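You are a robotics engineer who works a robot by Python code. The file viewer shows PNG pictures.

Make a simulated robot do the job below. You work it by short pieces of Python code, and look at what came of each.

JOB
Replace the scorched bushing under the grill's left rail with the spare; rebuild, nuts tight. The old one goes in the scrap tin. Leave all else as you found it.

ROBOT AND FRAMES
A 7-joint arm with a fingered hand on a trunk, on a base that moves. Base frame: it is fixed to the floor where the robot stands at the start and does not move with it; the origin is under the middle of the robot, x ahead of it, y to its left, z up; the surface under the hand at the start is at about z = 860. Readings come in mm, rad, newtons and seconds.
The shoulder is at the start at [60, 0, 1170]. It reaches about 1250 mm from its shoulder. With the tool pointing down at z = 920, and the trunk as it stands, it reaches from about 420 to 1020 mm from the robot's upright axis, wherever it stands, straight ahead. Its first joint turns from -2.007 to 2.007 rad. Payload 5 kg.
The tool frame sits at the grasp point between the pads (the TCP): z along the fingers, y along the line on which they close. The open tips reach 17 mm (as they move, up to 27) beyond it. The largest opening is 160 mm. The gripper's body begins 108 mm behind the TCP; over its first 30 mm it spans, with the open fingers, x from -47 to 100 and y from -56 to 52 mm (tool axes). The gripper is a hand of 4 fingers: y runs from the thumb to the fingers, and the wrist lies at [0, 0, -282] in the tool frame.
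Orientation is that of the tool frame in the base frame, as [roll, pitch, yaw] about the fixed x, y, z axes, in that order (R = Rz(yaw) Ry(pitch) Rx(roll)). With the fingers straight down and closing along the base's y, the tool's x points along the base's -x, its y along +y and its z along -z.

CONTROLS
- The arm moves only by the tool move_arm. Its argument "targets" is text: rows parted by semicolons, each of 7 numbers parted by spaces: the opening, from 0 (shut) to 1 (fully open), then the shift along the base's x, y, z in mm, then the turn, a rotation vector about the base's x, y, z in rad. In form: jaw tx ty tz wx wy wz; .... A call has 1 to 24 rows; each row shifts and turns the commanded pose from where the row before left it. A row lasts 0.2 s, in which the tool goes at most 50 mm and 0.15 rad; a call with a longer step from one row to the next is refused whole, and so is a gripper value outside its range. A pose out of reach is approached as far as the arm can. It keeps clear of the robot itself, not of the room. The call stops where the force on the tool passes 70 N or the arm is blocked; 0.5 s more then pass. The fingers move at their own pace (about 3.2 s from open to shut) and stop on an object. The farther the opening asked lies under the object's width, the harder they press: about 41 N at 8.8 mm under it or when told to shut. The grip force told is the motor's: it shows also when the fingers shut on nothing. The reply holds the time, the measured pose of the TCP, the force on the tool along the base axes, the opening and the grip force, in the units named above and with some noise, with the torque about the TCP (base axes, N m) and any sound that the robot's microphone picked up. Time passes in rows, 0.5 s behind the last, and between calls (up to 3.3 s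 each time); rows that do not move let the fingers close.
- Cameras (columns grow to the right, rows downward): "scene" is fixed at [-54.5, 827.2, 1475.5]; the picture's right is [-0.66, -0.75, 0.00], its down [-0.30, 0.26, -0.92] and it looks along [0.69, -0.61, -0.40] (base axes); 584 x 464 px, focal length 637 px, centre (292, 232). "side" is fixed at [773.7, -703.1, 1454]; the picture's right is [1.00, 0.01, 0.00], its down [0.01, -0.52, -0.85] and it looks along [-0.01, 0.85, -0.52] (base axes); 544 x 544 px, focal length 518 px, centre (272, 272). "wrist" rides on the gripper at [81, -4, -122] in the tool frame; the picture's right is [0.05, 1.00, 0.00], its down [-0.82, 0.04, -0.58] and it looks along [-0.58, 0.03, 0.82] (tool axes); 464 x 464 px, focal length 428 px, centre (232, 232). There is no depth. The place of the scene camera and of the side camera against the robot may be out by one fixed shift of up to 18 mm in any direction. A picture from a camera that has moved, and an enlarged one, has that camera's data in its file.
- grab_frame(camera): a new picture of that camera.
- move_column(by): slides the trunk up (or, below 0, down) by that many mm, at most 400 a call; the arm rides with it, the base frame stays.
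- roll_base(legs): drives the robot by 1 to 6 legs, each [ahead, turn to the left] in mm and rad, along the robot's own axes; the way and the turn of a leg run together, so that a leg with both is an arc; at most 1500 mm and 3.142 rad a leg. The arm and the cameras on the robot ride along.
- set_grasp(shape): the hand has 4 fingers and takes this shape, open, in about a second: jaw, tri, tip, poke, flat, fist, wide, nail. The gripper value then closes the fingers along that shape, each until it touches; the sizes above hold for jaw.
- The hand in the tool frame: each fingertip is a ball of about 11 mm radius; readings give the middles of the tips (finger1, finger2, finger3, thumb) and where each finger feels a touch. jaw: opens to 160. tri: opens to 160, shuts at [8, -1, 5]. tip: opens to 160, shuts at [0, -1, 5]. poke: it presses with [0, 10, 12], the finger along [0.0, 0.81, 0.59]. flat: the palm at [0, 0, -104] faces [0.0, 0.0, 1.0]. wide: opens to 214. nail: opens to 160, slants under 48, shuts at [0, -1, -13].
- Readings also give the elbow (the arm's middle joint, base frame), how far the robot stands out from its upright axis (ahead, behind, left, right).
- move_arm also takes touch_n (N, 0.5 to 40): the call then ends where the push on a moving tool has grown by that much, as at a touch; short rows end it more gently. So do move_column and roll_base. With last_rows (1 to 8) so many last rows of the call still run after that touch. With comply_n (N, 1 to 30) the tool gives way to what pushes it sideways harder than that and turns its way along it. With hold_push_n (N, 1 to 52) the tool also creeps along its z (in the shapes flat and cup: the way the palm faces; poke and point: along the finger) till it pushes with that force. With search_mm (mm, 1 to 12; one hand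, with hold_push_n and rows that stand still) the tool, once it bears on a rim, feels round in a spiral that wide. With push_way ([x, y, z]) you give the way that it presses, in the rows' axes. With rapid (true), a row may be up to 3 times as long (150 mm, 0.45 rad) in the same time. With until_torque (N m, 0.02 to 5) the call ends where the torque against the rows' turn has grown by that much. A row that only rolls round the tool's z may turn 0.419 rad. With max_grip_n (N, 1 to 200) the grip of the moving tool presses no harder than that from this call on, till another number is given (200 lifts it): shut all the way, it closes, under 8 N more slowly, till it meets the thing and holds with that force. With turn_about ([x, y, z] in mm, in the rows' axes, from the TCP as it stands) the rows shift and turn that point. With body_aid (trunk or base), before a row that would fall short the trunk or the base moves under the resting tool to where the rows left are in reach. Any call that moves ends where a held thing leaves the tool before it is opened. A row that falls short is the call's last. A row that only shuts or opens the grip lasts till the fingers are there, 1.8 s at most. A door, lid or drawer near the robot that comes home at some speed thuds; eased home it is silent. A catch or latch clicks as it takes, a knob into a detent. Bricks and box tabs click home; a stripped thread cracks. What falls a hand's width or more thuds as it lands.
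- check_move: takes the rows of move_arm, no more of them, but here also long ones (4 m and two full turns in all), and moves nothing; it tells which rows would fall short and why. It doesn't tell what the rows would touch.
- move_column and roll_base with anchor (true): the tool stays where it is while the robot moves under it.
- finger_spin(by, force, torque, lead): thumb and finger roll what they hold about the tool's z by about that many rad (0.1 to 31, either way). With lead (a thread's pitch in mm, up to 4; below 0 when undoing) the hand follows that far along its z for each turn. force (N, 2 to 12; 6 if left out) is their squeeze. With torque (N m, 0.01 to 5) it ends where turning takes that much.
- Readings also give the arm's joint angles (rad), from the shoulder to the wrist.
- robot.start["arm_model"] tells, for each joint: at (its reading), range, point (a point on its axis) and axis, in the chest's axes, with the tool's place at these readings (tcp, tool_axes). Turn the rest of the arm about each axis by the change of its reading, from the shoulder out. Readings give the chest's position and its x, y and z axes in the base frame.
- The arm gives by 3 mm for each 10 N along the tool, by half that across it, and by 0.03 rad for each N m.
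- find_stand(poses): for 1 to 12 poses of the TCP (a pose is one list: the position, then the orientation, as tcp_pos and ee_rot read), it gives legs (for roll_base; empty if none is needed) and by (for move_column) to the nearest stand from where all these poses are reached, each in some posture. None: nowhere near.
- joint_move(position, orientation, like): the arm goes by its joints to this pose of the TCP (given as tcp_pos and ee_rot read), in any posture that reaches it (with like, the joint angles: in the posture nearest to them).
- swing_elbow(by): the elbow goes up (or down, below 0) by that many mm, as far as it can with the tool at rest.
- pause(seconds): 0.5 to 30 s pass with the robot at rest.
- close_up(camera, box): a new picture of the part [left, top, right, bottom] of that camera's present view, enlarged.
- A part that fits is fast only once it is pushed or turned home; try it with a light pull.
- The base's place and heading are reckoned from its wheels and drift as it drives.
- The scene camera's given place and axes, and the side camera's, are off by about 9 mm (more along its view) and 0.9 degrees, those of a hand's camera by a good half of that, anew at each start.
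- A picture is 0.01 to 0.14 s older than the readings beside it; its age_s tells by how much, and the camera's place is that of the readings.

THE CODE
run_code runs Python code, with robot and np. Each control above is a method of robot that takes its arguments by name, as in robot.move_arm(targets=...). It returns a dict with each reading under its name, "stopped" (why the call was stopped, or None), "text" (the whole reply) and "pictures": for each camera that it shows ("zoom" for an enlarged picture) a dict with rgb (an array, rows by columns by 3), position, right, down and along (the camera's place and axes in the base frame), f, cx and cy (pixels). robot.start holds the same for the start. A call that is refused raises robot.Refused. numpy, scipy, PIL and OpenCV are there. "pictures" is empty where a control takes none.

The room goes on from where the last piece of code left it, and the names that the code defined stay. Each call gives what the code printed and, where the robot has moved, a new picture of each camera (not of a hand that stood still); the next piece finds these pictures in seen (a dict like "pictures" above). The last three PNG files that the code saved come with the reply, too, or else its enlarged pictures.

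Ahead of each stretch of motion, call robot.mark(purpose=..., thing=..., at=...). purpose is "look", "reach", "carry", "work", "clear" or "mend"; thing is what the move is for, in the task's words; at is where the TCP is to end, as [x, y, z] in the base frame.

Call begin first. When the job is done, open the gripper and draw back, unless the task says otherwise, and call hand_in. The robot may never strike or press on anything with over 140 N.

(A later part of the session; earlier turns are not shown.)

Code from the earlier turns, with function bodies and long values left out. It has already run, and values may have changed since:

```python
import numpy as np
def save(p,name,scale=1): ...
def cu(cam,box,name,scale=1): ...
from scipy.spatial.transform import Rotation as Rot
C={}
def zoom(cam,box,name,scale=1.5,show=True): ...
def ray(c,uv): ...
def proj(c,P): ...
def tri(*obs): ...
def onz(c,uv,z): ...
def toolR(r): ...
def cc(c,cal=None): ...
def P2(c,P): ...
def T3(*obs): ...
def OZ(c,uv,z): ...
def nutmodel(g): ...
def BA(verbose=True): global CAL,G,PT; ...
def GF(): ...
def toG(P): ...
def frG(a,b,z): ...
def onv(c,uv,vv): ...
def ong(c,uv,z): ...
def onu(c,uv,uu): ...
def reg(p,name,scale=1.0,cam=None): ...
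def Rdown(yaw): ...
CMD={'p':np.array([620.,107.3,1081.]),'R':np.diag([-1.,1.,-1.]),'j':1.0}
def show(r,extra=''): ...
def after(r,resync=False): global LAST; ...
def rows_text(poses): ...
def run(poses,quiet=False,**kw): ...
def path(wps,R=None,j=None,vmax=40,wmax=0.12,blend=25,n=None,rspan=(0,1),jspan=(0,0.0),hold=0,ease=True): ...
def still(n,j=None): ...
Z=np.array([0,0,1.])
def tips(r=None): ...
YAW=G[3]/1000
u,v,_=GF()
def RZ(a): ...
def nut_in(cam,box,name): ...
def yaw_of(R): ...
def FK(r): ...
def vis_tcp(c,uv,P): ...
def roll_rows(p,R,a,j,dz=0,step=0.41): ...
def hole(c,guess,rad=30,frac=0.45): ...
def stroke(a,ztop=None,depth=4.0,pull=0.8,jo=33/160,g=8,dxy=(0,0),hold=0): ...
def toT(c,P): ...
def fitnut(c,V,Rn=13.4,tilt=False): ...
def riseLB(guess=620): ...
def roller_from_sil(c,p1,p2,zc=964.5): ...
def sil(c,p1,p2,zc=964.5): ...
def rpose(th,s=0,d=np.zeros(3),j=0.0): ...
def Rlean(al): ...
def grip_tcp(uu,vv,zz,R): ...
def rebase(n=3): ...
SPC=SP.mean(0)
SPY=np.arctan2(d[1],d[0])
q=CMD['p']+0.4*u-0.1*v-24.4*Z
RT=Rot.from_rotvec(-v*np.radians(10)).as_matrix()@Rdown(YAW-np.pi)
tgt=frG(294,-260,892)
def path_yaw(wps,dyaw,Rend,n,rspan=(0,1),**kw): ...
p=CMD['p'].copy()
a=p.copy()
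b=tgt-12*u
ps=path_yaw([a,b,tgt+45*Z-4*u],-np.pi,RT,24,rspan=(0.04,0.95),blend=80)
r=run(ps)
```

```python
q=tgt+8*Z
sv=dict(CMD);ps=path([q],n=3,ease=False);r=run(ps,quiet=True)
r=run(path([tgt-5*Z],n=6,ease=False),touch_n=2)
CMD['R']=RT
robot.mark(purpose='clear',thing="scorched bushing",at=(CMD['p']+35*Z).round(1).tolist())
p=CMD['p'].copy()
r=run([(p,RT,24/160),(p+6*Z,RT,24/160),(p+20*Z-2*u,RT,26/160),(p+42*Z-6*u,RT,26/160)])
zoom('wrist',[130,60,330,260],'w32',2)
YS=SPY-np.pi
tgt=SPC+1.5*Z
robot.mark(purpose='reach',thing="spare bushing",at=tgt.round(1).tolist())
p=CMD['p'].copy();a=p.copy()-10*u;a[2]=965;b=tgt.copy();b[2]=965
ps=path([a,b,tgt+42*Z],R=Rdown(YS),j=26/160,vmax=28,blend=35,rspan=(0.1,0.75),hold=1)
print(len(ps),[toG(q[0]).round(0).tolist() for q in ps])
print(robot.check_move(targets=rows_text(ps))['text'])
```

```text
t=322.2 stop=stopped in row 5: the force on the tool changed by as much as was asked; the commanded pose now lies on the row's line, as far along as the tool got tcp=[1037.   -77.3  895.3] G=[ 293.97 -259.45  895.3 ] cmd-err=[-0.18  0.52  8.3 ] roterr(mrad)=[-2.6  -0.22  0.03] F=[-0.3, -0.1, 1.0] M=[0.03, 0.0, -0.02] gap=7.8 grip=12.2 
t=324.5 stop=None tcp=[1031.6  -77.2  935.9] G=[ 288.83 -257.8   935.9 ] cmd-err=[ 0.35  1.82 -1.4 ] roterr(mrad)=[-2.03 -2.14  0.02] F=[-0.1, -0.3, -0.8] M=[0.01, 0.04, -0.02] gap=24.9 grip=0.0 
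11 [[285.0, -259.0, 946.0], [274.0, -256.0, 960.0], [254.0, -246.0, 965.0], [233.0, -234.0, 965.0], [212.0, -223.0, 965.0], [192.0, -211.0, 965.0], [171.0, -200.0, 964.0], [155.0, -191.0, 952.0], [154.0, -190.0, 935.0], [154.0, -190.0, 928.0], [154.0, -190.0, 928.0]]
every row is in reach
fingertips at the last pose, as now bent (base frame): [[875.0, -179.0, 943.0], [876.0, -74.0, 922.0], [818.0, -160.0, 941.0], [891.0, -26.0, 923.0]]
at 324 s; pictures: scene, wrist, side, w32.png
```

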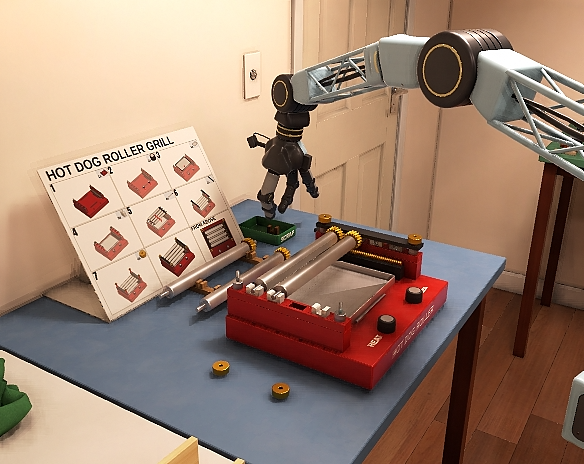

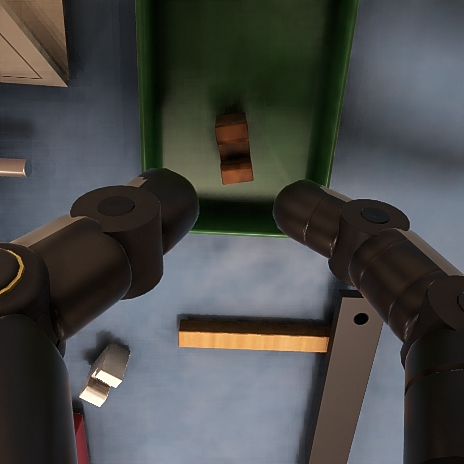

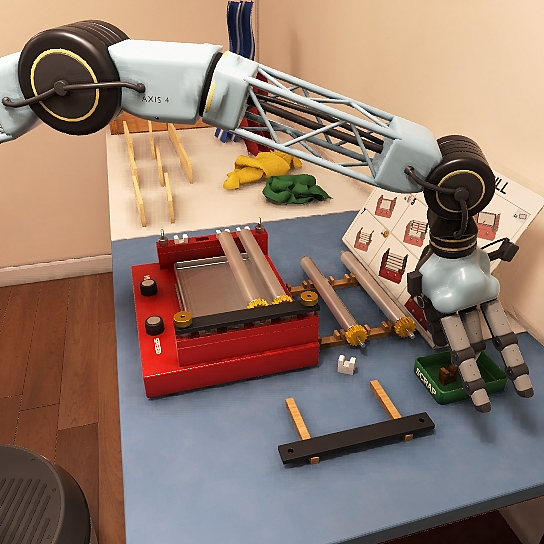

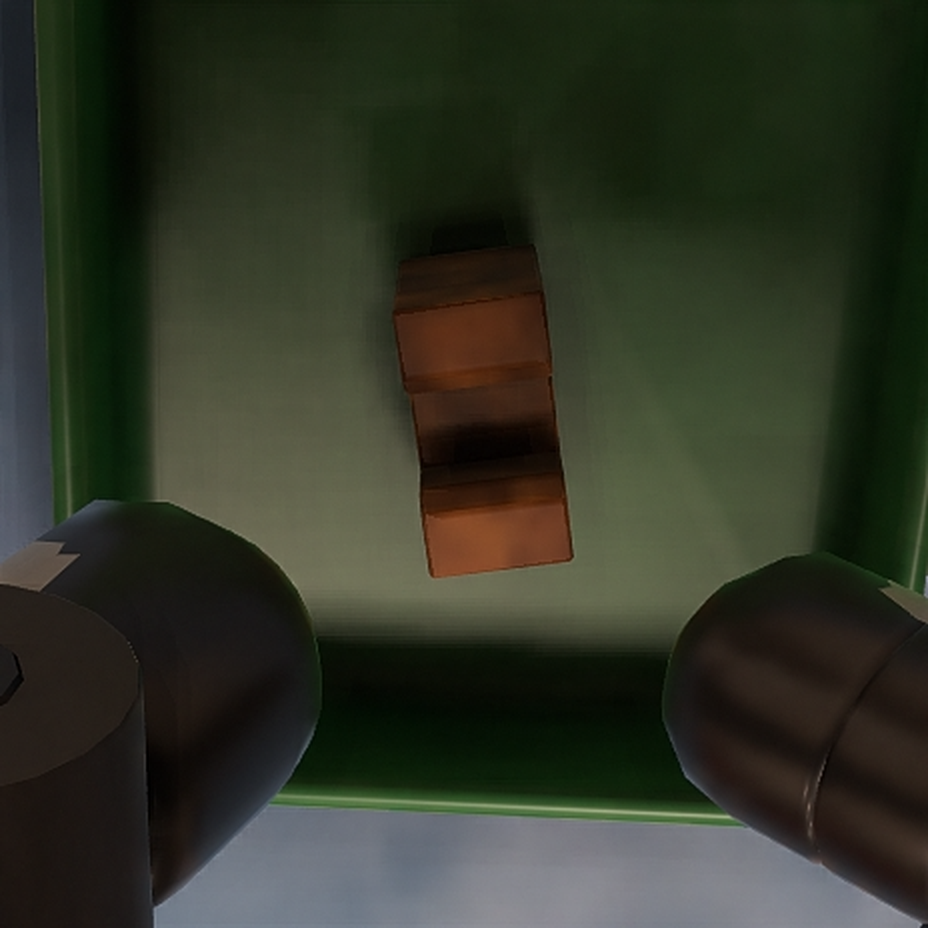

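```python
DEL=np.radians(4.3)
def Rpin(yaw): return Rdown(yaw)@Rot.from_euler('x',-DEL).as_matrix()
RS=Rpin(YS);print(RS[:,1])
gs=SPC-4.0*Z-RS@np.array([0,0,5.1])
ps=path([a,b,gs+30*Z],R=RS,j=26/160,vmax=28,blend=35,rspan=(0.1,0.75),hold=1)
r=run(ps)
zoom('wrist',[130,80,330,280],'w33',2.3)
zoom('side',[280,260,420,400],'d20',2)
```

```text
[-0.3  -0.95  0.07]
t=326.8 stop=None tcp=[882.8 -51.9 914.9] G=[ 153.51 -190.94  914.9 ] cmd-err=[-0.58 -1.03 -0.76] roterr(mrad)=[-0.88  2.37 -1.01] F=[0.5, 0.9, 0.6] M=[0.01, 0.01, -0.03] gap=24.9 grip=0.0
at 327 s; pictures: scene, wrist, side, w33.png, d20.png
```

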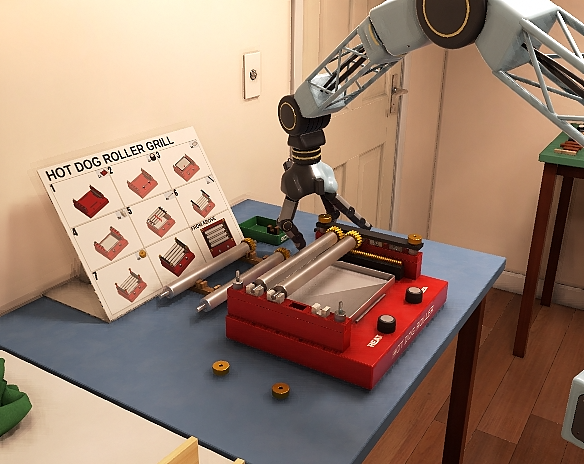

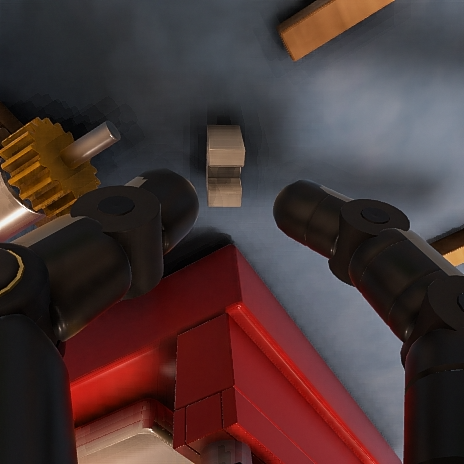

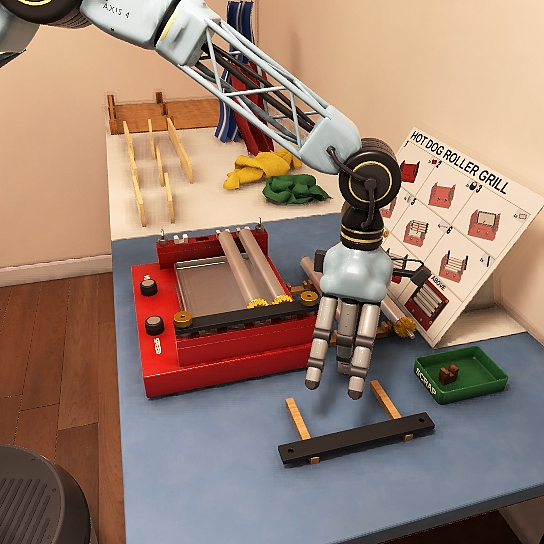

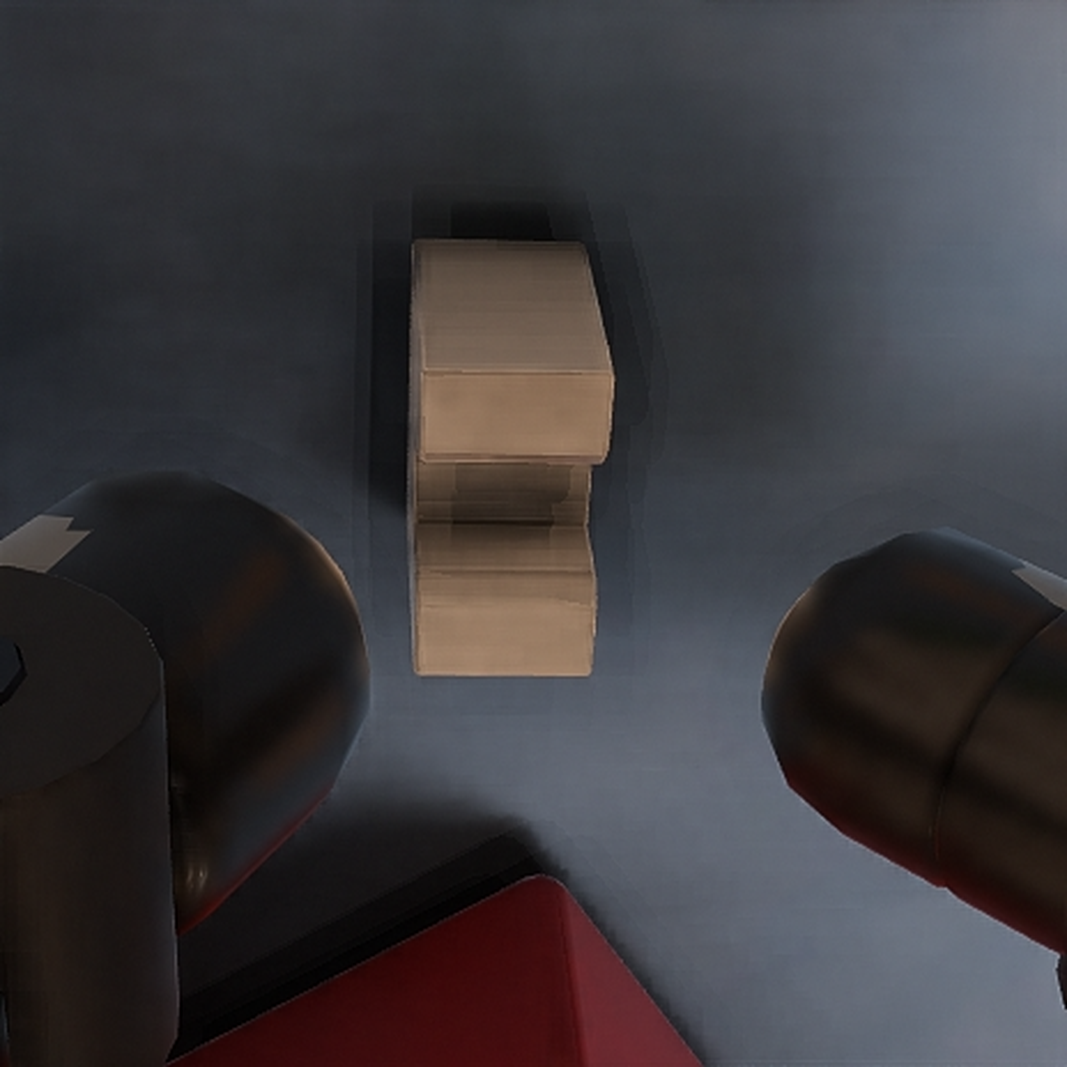

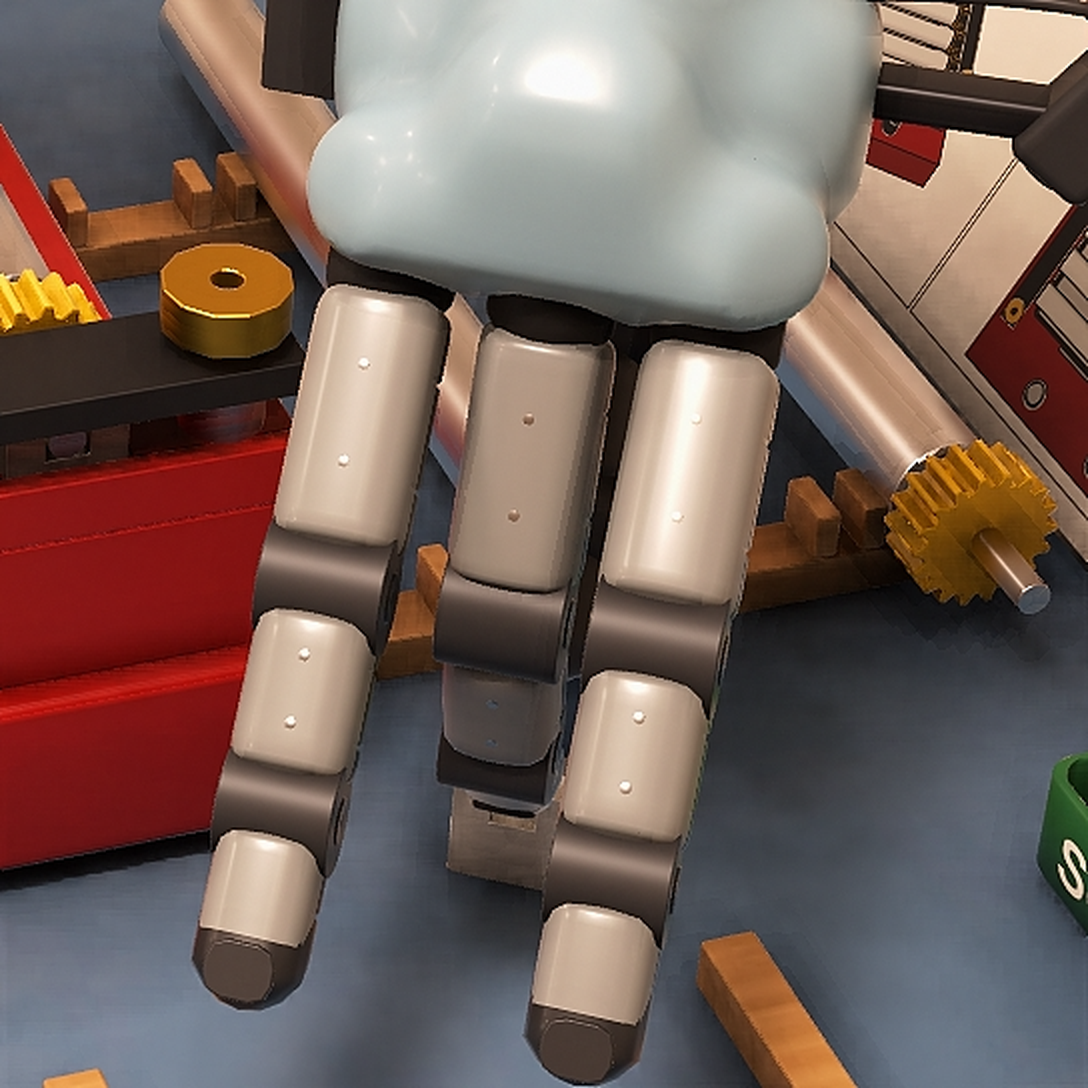

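```python
c=C['w33']
P=np.array([OZ('w33',a_,884.6) for a_ in[(421,371),(614,374),(592,676),(416,675)]]);m=P.mean(0)
d=(P[0]+P[1]-P[2]-P[3])/2;print(P,m,np.linalg.norm(d),np.arctan2(d[1],d[0]),'tool yaw',np.arctan2(c['R'][1,0],c['R'][0,0]),c['t'])
delta=(m-4.0*Z-RS@np.array([0.2,0,5.1]))-c['t'];print(delta)
dyaw=np.arctan2(d[1],d[0])-np.arctan2(c['R'][1,0],c['R'][0,0]);print(dyaw)
q=CMD['p']+delta;RS2=RZ(dyaw*0.8)@RS
r=run(path([q],R=RS2,j=21/160,n=7,hold=1),touch_n=3)
zoom('wrist',[130,120,330,320],'w34',2.3)
```

```text
[[896.94 -45.37 884.6 ]
 [892.83 -58.86 884.6 ]
 [867.89 -51.27 884.6 ]
 [872.   -37.86 884.6 ]] [882.41 -48.34 884.6 ] 26.054058314896306 -0.2939175903457099 tool yaw -0.3015816758534473 [884.32 -50.93 914.98]
[ -1.99   3.02 -29.29]
0.007664085507737395
t=328.9 stop=None tcp=[882.2 -47.8 886.5] G=[ 154.11 -186.84  886.5 ] cmd-err=[0.81 0.06 0.13] roterr(mrad)=[-1.85  2.65  1.86] F=[-0.2, -0.6, 0.2] M=[0.06, 0.01, 0.01] gap=20.0 grip=0.0
at 329 s; pictures: scene, wrist, side, w34.png
```

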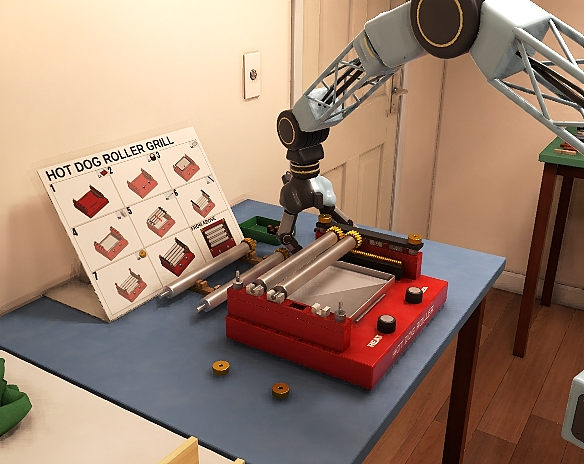

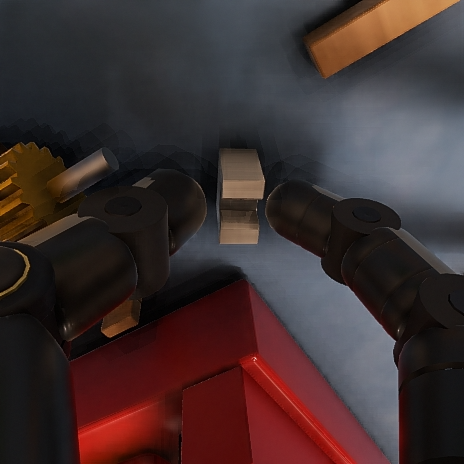

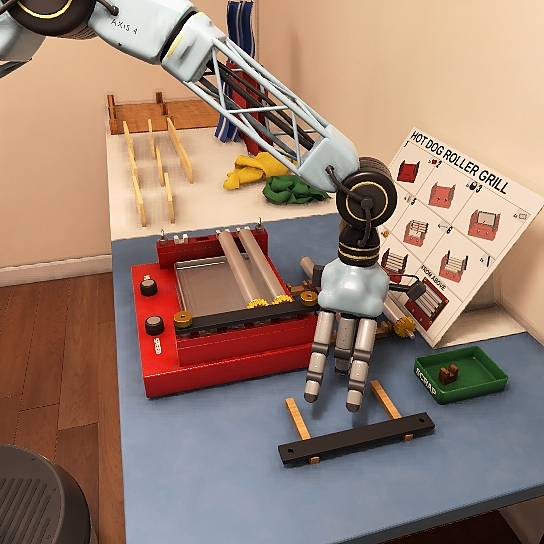

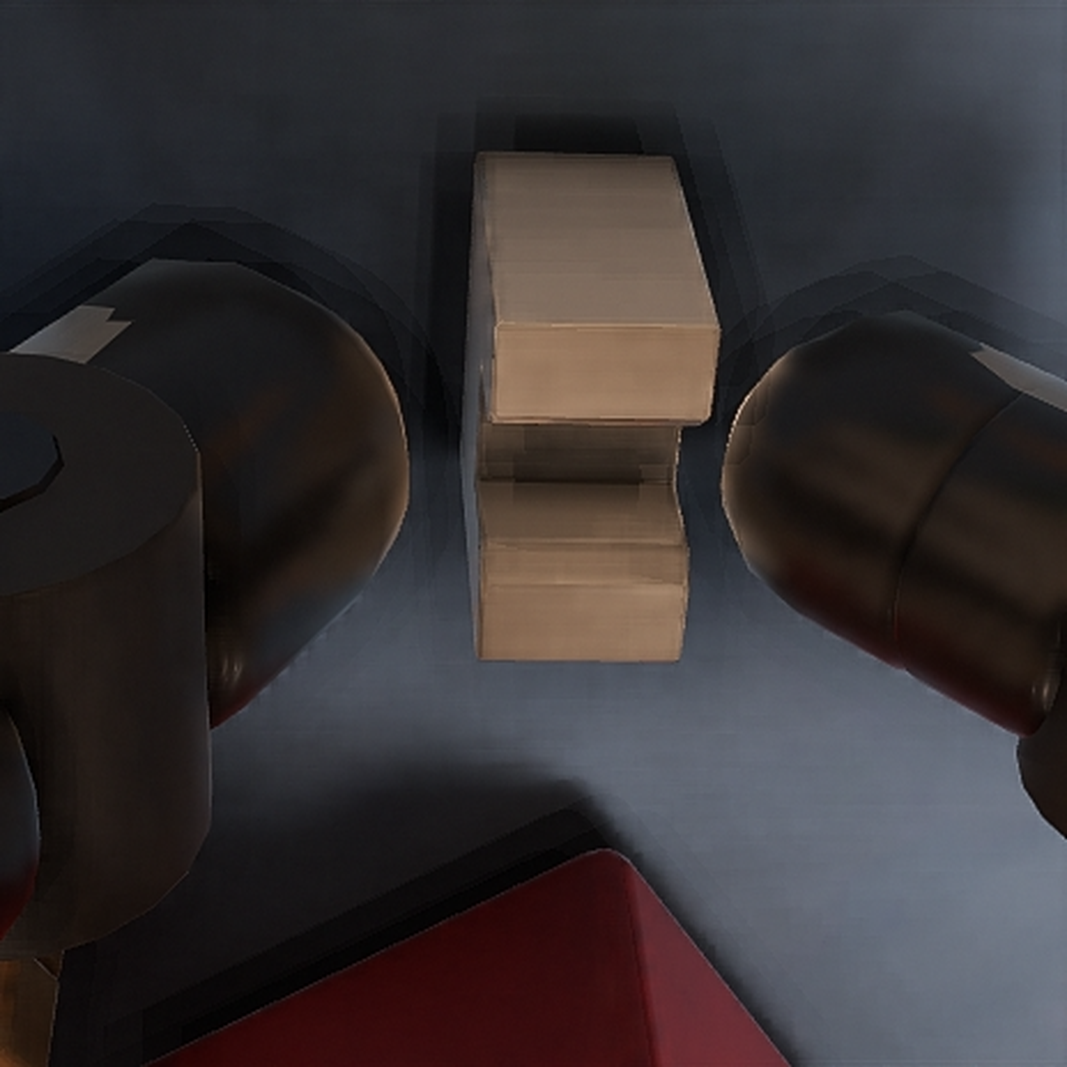

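```python
R=CMD['R'];q=CMD['p']+1.3*R[:,1]-0.4*Z+0.3*R[:,0]
r=run([(q,R,CMD['j']),(q,R,CMD['j']),(q,R,0.0),(q,R,0.0),(q,R,0.0)],max_grip_n=12)
print(r['fingertips'],r.get('touch'),r.get('mean force'))
tgt=frG(-21.1,150.5,976)
robot.mark(purpose='carry',thing="spare bushing",at=tgt.round(1).tolist())
r=run(path([q+30*Z],n=4))
print(r['fingertips'],r.get('touch'))
zoom('wrist',[130,120,330,320],'w34',2.3)
```

```text
t=330.9 stop=None tcp=[881.7 -47.6 885. ] G=[ 153.69 -186.5   885.  ] cmd-err=[ 0.4   1.58 -1.07] roterr(mrad)=[-1.85  2.65  1.86] F=[-1.0, -0.7, -0.2] M=[0.02, 0.01, -0.03] gap=8.8 grip=10.7 
[[29.8, 103.8, 1.5], [0.5, 14.0, 5.5], [-30.7, 107.3, -2.0], [0.2, -16.7, 4.7]] [None, [-1.9, 7.0, 6.7], None, [-2.3, -6.3, 6.1]] [0.09, 0.05, 0.07]
t=332.0 stop=None tcp=[880.3 -48.1 915.4] G=[ 152.2  -186.58  915.4 ] cmd-err=[-1.    1.08 -0.67] roterr(mrad)=[-1.85  2.65  1.86] F=[-0.1, -0.1, -0.1] M=[0.0, 0.0, 0.0] gap=8.8 grip=12.7 
[[30.5, 94.9, 4.4], [0.5, 14.0, 5.5], [-29.3, 99.7, 3.0], [0.2, -16.7, 4.7]] [None, [-2.1, 5.8, 6.2], None, [-2.2, -8.1, 6.2]]
at 332 s; pictures: scene, wrist, side, w34.png
```

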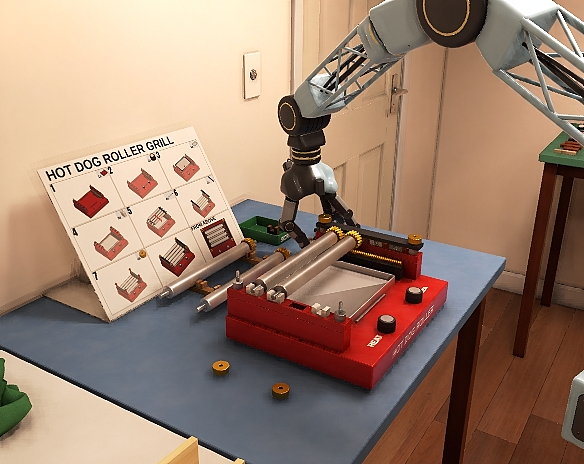

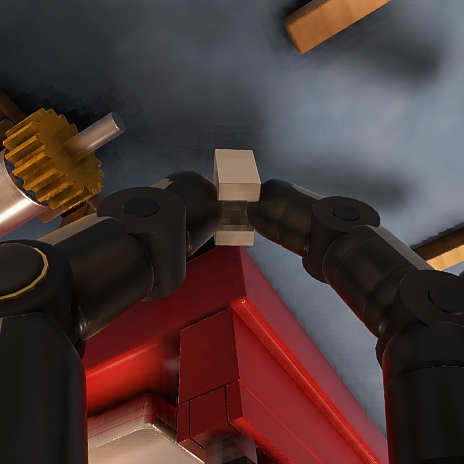

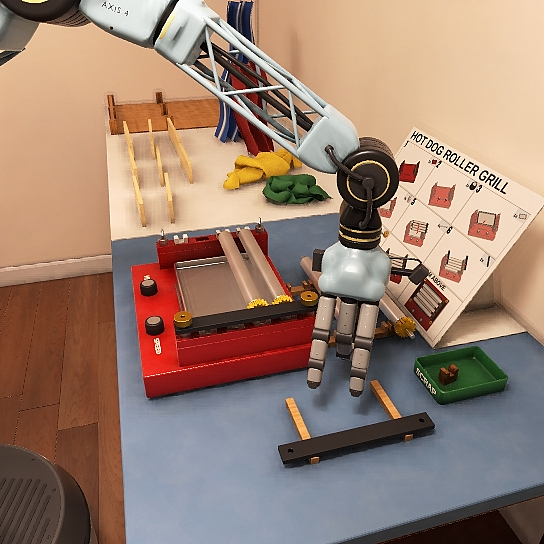

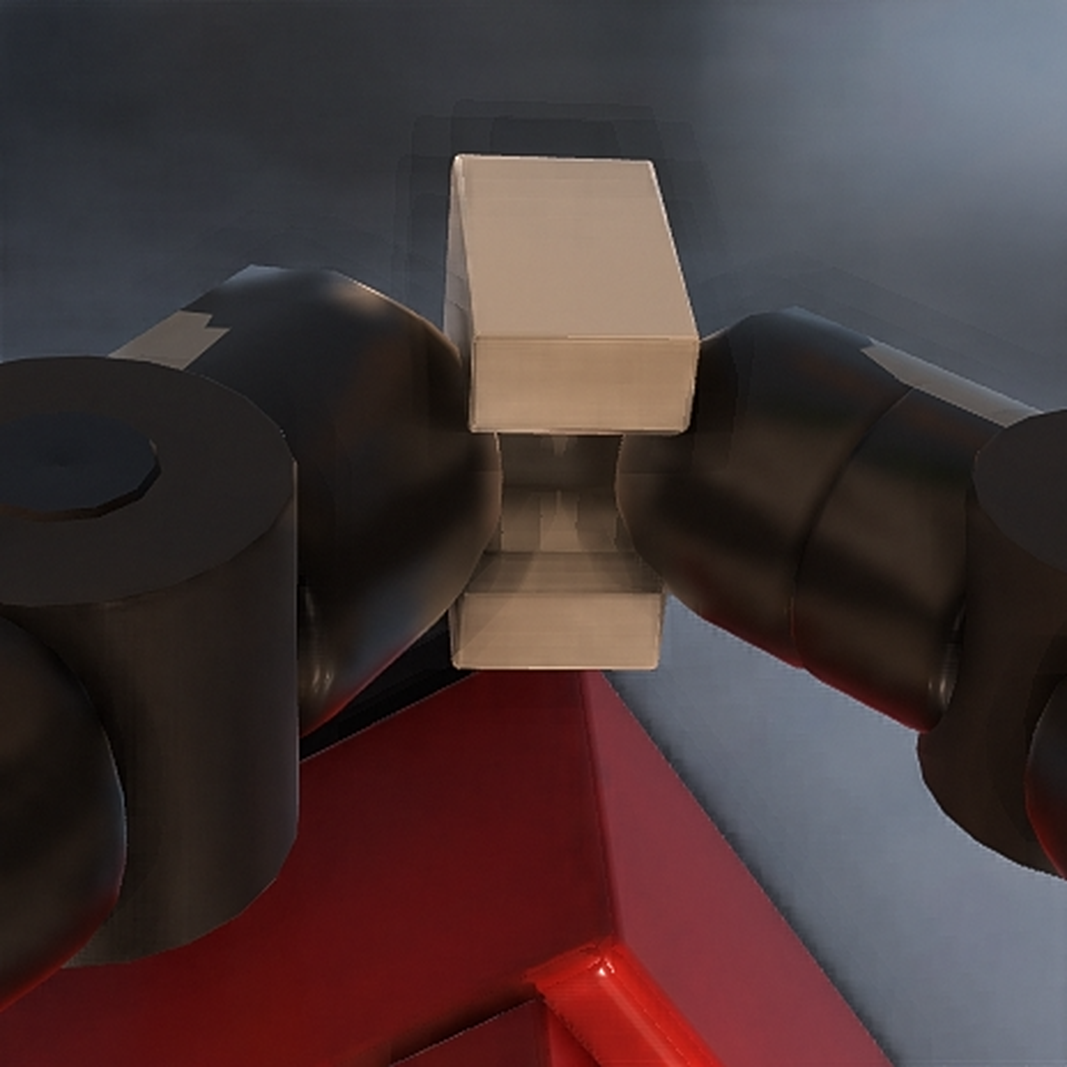

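```python
RP=Rpin(YAW)
gp=frG(-21.1,150.7,994.5)
p=CMD['p'].copy();a=p+4*u;a[2]=1052;b=gp.copy();b[2]=1052
dy=(YAW-yaw_of(CMD['R']))%(2*np.pi);print(dy)
ps=path_yaw([a,b,gp],dy,RP,29,rspan=(0.03,0.93),blend=60)
print([toG(q[0]).round(0).tolist() for q in ps])
r=run(ps[:22],quiet=True);assert r['stopped'] is None
r=run(ps[22:]+[ps[-1]])
print(r['fingertips'],r.get('touch'))
zoom('wrist',[130,80,330,280],'w35',2.3)
zoom('side',[165,195,245,275],'d21',2)
zoom('scene',[265,265,335,321],'s15',2)
```

```text
3.726975915417079
max step 19.7781063425416 0.14279601208494624
[[153.0, -188.0, 924.0], [154.0, -188.0, 940.0], [154.0, -188.0, 960.0], [155.0, -188.0, 979.0], [155.0, -188.0, 999.0], [154.0, -184.0, 1019.0], [150.0, -176.0, 1036.0], [143.0, -161.0, 1047.0], [134.0, -144.0, 1051.0], [125.0, -127.0, 1052.0], [116.0, -109.0, 1052.0], [106.0, -92.0, 1052.0], [97.0, -74.0, 1052.0], [88.0, -57.0, 1052.0], [79.0, -39.0, 1052.0], [70.0, -22.0, 1052.0], [60.0, -4.0, 1052.0], [51.0, 13.0, 1052.0], [42.0, 31.0, 1052.0], [33.0, 48.0, 1052.0], [24.0, 66.0, 1052.0], [14.0, 83.0, 1052.0], [5.0, 101.0, 1052.0], [-4.0, 118.0, 1051.0], [-13.0, 135.0, 1046.0], [-20.0, 148.0, 1034.0], [-21.0, 151.0, 1014.0], [-21.0, 151.0, 1000.0], [-21.0, 151.0, 994.0]]
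t=338.9 stop=None tcp=[618.7 226.1 994.9] G=[-19.89 151.06 994.9 ] cmd-err=[1.06 0.7  0.4 ] roterr(mrad)=[ 3.29 -2.15 -1.93] F=[0.4, -0.3, 0.1] M=[0.02, 0.01, 0.0] gap=8.7 grip=11.9 
[[30.5, 94.9, 4.4], [0.5, 14.0, 5.5], [-29.8, 98.8, 2.7], [0.2, -16.7, 4.7]] [None, [-2.3, 6.0, 7.3], None, [-2.1, -8.3, 6.7]]
at 339 s; pictures: scene, wrist, side, w35.png, d21.png, s15.png
```

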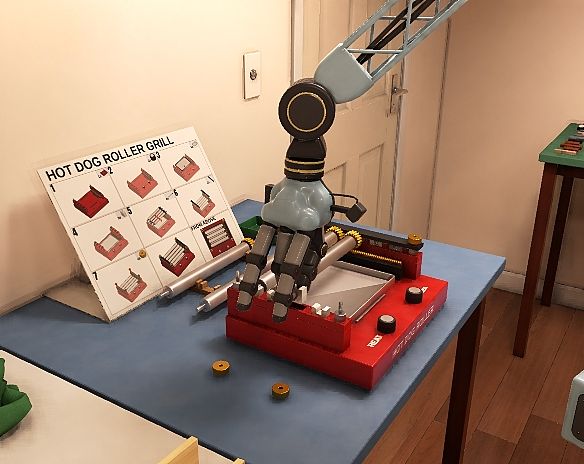

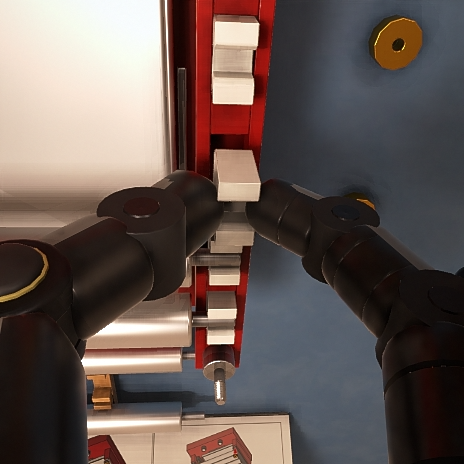

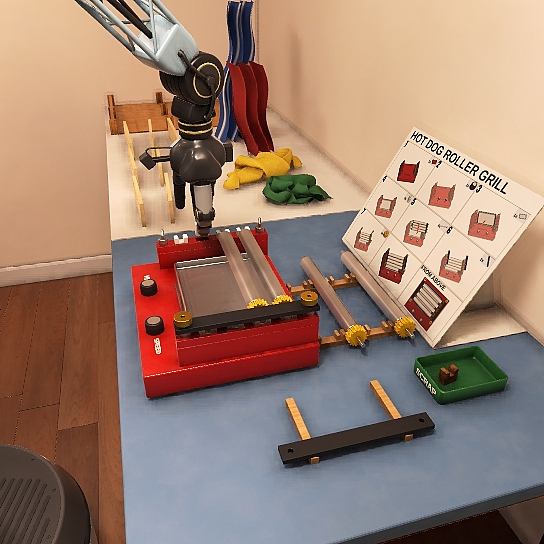

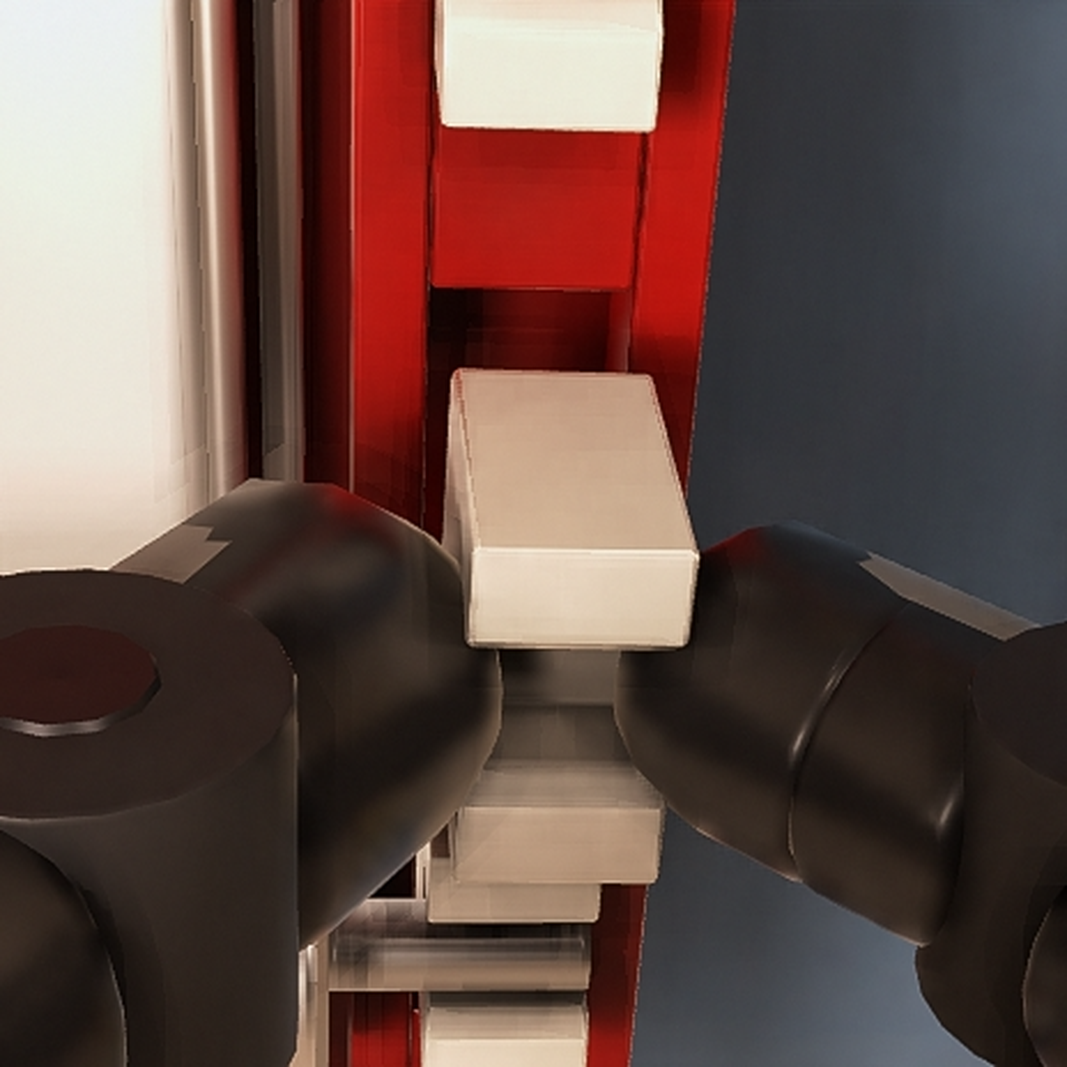

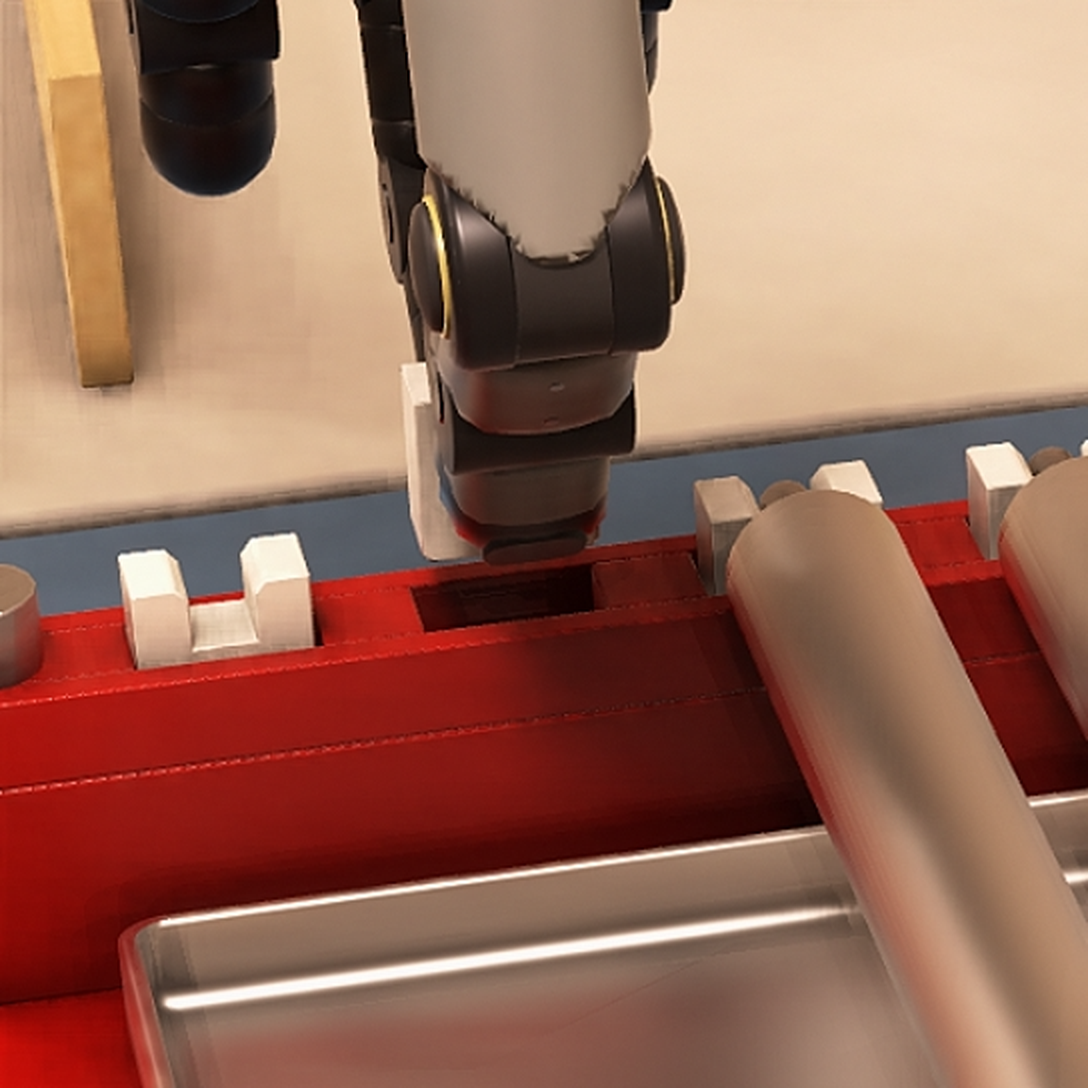

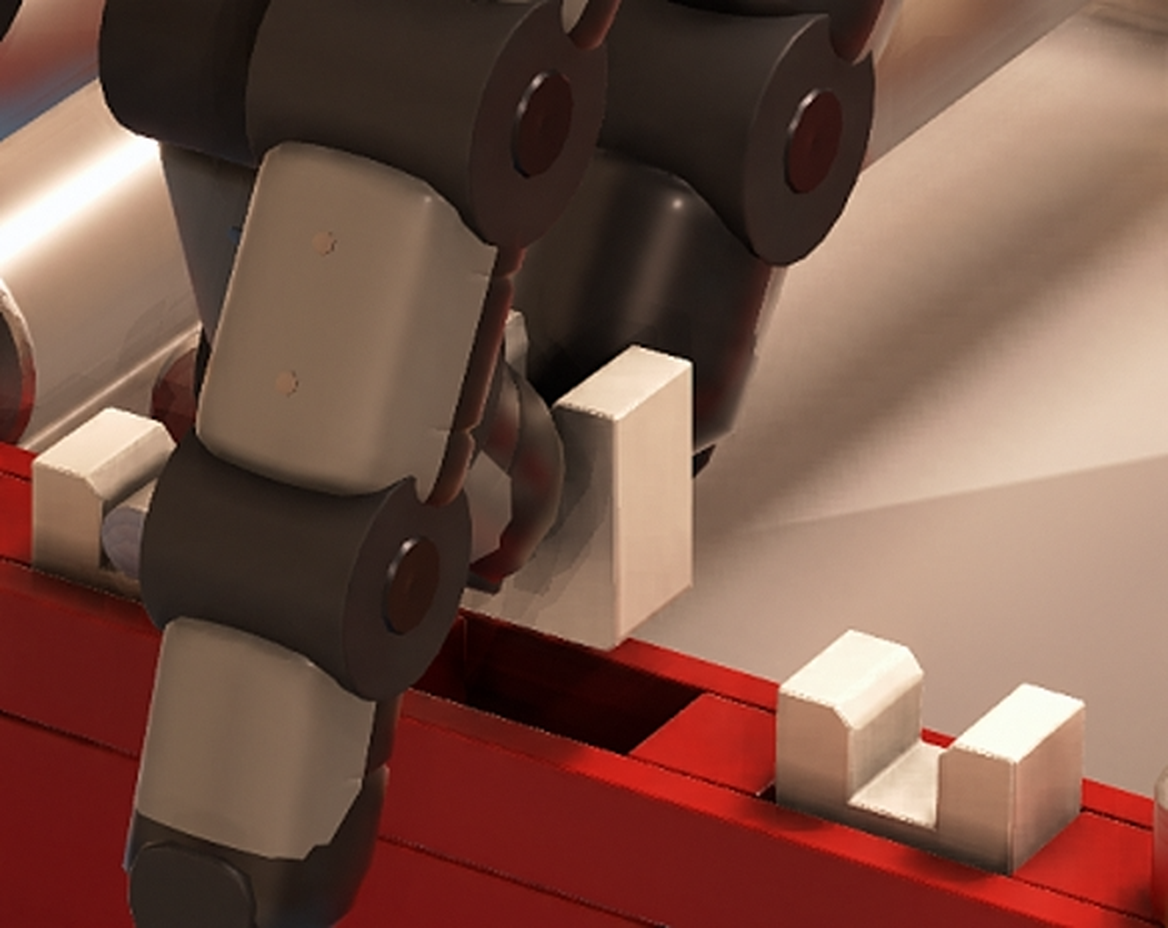

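```python
def tg(*o):
    P,e=T3(*o);return toG(P).round(2),np.round(e[0],2)
for n,a_,b_ in[('bot out',(652,377),(620,640)),('bot in',(455,372),(693,584)),('top out',(698,551),(614,419)),('top in',(472,548),(691,362)),('pocket out',(630,291),(628,753)),('pocket in',(430,287),(707,692)),('b1 out',(655,132),(779,689)),('b1 in',(441,127),(850,630))]:
    print(n,tg(('w35',a_),('s15',b_)))
print('top',[ong('w35',p_,994.0) for p_ in[(472,548),(698,551),(657,882),(452,881)]])
print('pocket side',[ong('d21',p_,958.6) for p_ in[(413,588),(425,631),(594,610),(592,564)]])
print('wall',[ong('w35',p_,958.6) for p_ in[(433,200),(425,480),(643,200),(730,50),(640,1000)]])
```

```text
bot out (array([-33.77, 157.97, 971.56]), np.float64(0.28))
bot in (array([-33.75, 144.24, 971.35]), np.float64(0.28))
top out (array([-33.03, 158.31, 995.25]), np.float64(0.07))
top in (array([-33.18, 144.37, 995.36]), np.float64(0.15))
pocket out (array([-34.8 , 157.62, 959.27]), np.float64(0.19))
pocket in (array([-34.77, 142.86, 959.09]), np.float64(0.3))
b1 out (array([-50.8 , 156.81, 970.84]), np.float64(0.26))
b1 in (array([-50.58, 142.81, 970.65]), np.float64(0.21))
top [array([-32.25, 144.5 , 994.  ]), array([-32.25, 158.55, 994.  ]), array([ -6.34, 158.19, 994.  ]), array([ -6.41, 144.09, 994.  ])]
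pocket side [array([-34.06, 158.53, 958.6 ]), array([-34.5 , 144.45, 958.6 ]), array([ -9.45, 144.16, 958.6 ]), array([ -7.11, 158.88, 958.6 ])]
wall [array([-40.87, 143.  , 958.6 ]), array([-18.42, 142.99, 958.6 ]), array([-41.3 , 158.17, 958.6 ]), array([-52.27, 163.39, 958.6 ]), array([ 34.56, 164.06, 958.6 ])]
at 339 s; pictures: none, as the robot has not moved
```

```python
Q=Rot.from_rotvec(-0.022*v+0.012*Z).as_matrix()
piv=CMD['p']-25*Z
q=piv+Q@(CMD['p']-piv)-0.2*u-0.7*v-8*Z;R=Q@CMD['R']
sv=dict(CMD);ps=path([q],R=R,n=3,ease=False);CMD['p']=q;CMD['R']=R;ps+=path([q-12*Z],n=8,ease=False,hold=1);CMD.update(sv)
r=run(ps,touch_n=3)
CMD['R']=R
print(r['fingertips'],r.get('touch'))
zoom('wrist',[130,120,330,320],'w35',2.3)
zoom('scene',[265,265,335,321],'s15',2)
```

```text
t=341.6 stop=stopped in row 11: the force on the tool changed by as much as was asked; the commanded pose now lies on the row's line, as far along as the tool got tcp=[618.1 225.  977.7] G=[-20.78 150.18 977.7 ] cmd-err=[0.98 0.48 3.21] roterr(mrad)=[4.16 2.35 3.17] F=[-0.9, -0.3, 1.2] M=[0.02, 0.04, -0.01] gap=8.9 grip=11.9 
[[30.5, 94.9, 4.4], [-0.1, 13.4, 5.6], [-29.8, 98.8, 2.7], [0.2, -16.7, 4.7]] [None, [-0.9, 6.8, 8.2], None, [-2.1, -7.7, 5.9]]
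at 342 s; pictures: scene, wrist, side, w35.png, s15.png
```

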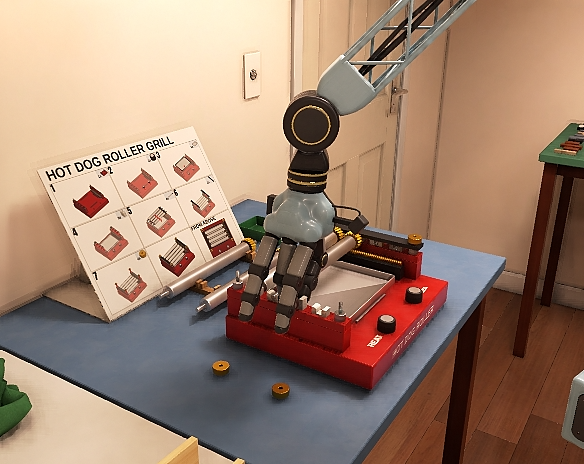

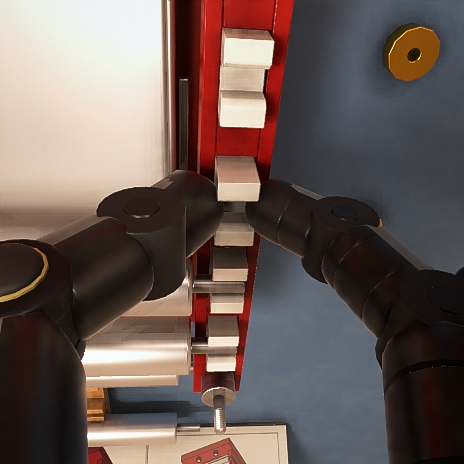

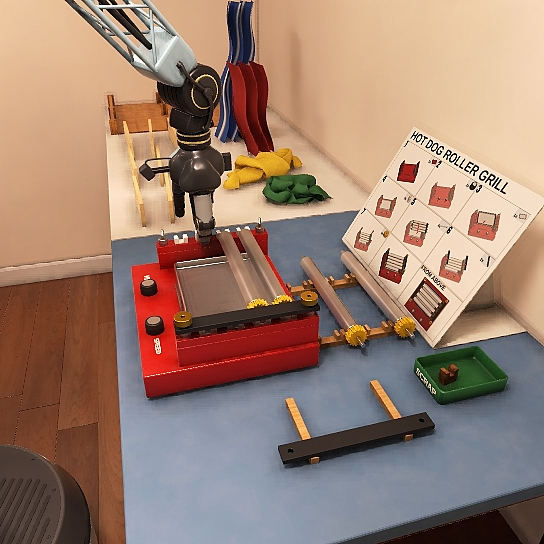

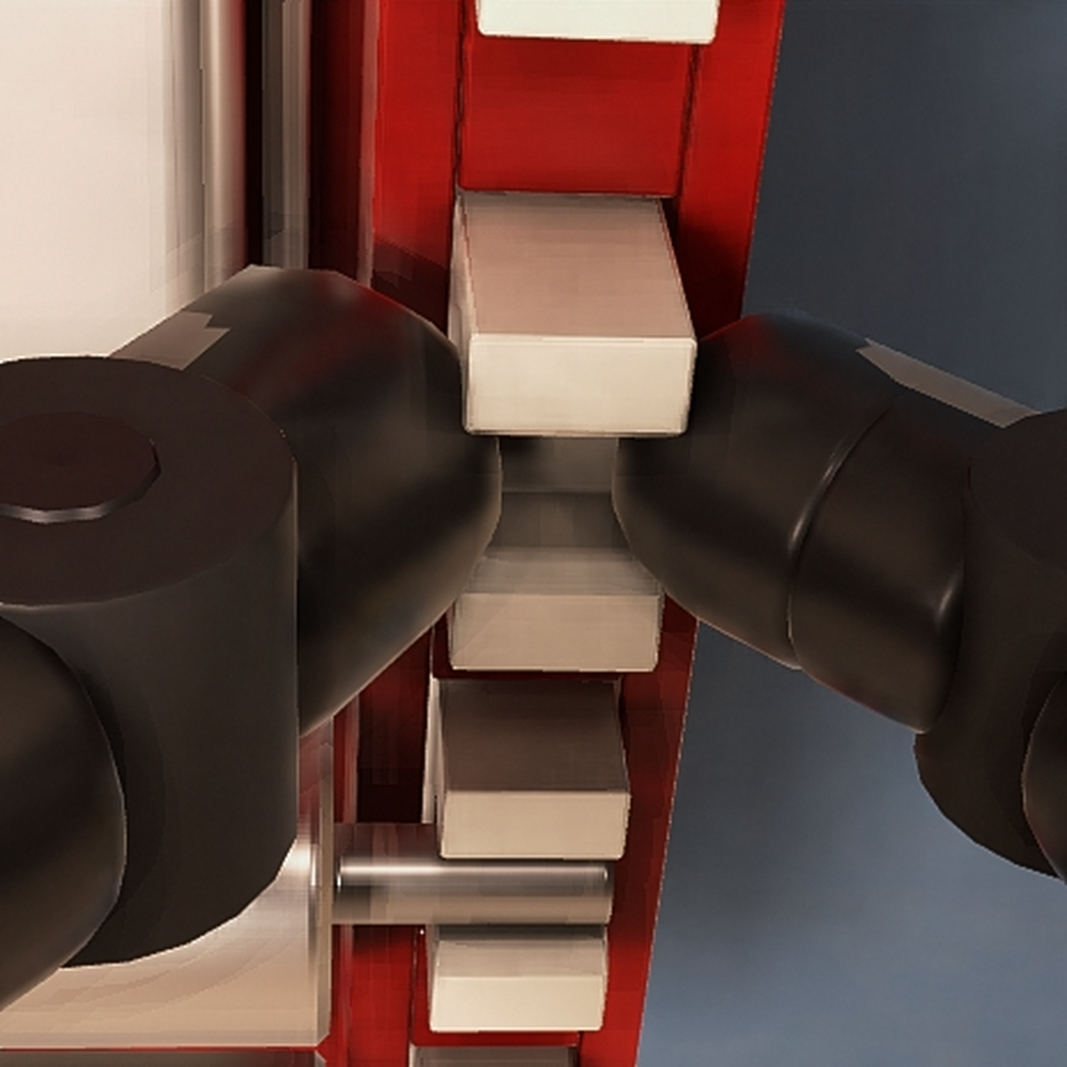

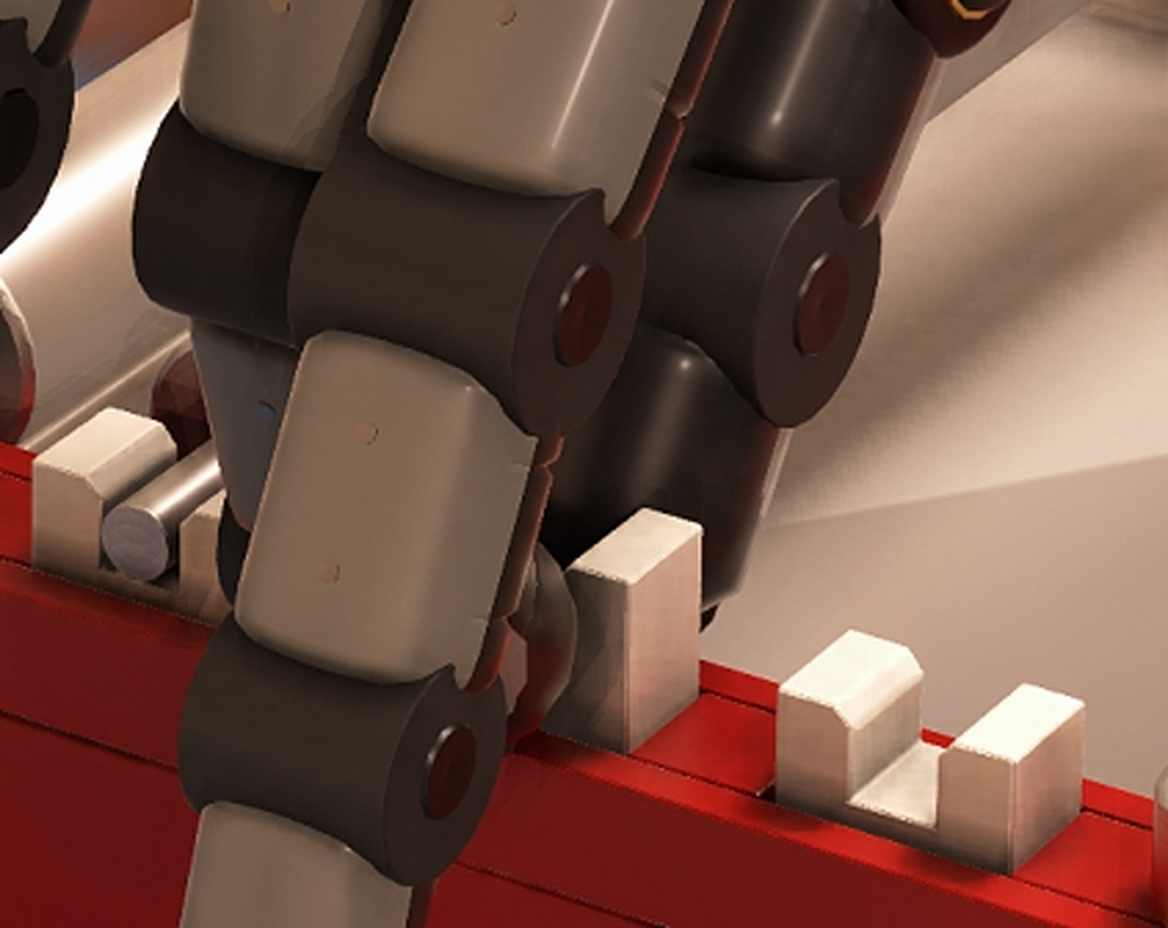

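```python
print(CMD, toG(CMD['p']))
zoom('scene',[255,255,345,326],'a1')
zoom('wrist',[100,100,380,380],'a2')
```

```text
{'p': array([618.1, 225. , 977.7]), 'R': array([[-0.95, -0.3 , -0.  ],
       [-0.3 ,  0.95,  0.08],
       [-0.02,  0.07, -1.  ]]), 'j': 0.0} [-20.78 150.18 977.7 ]
at 342 s; pictures: a1.png, a2.png
```

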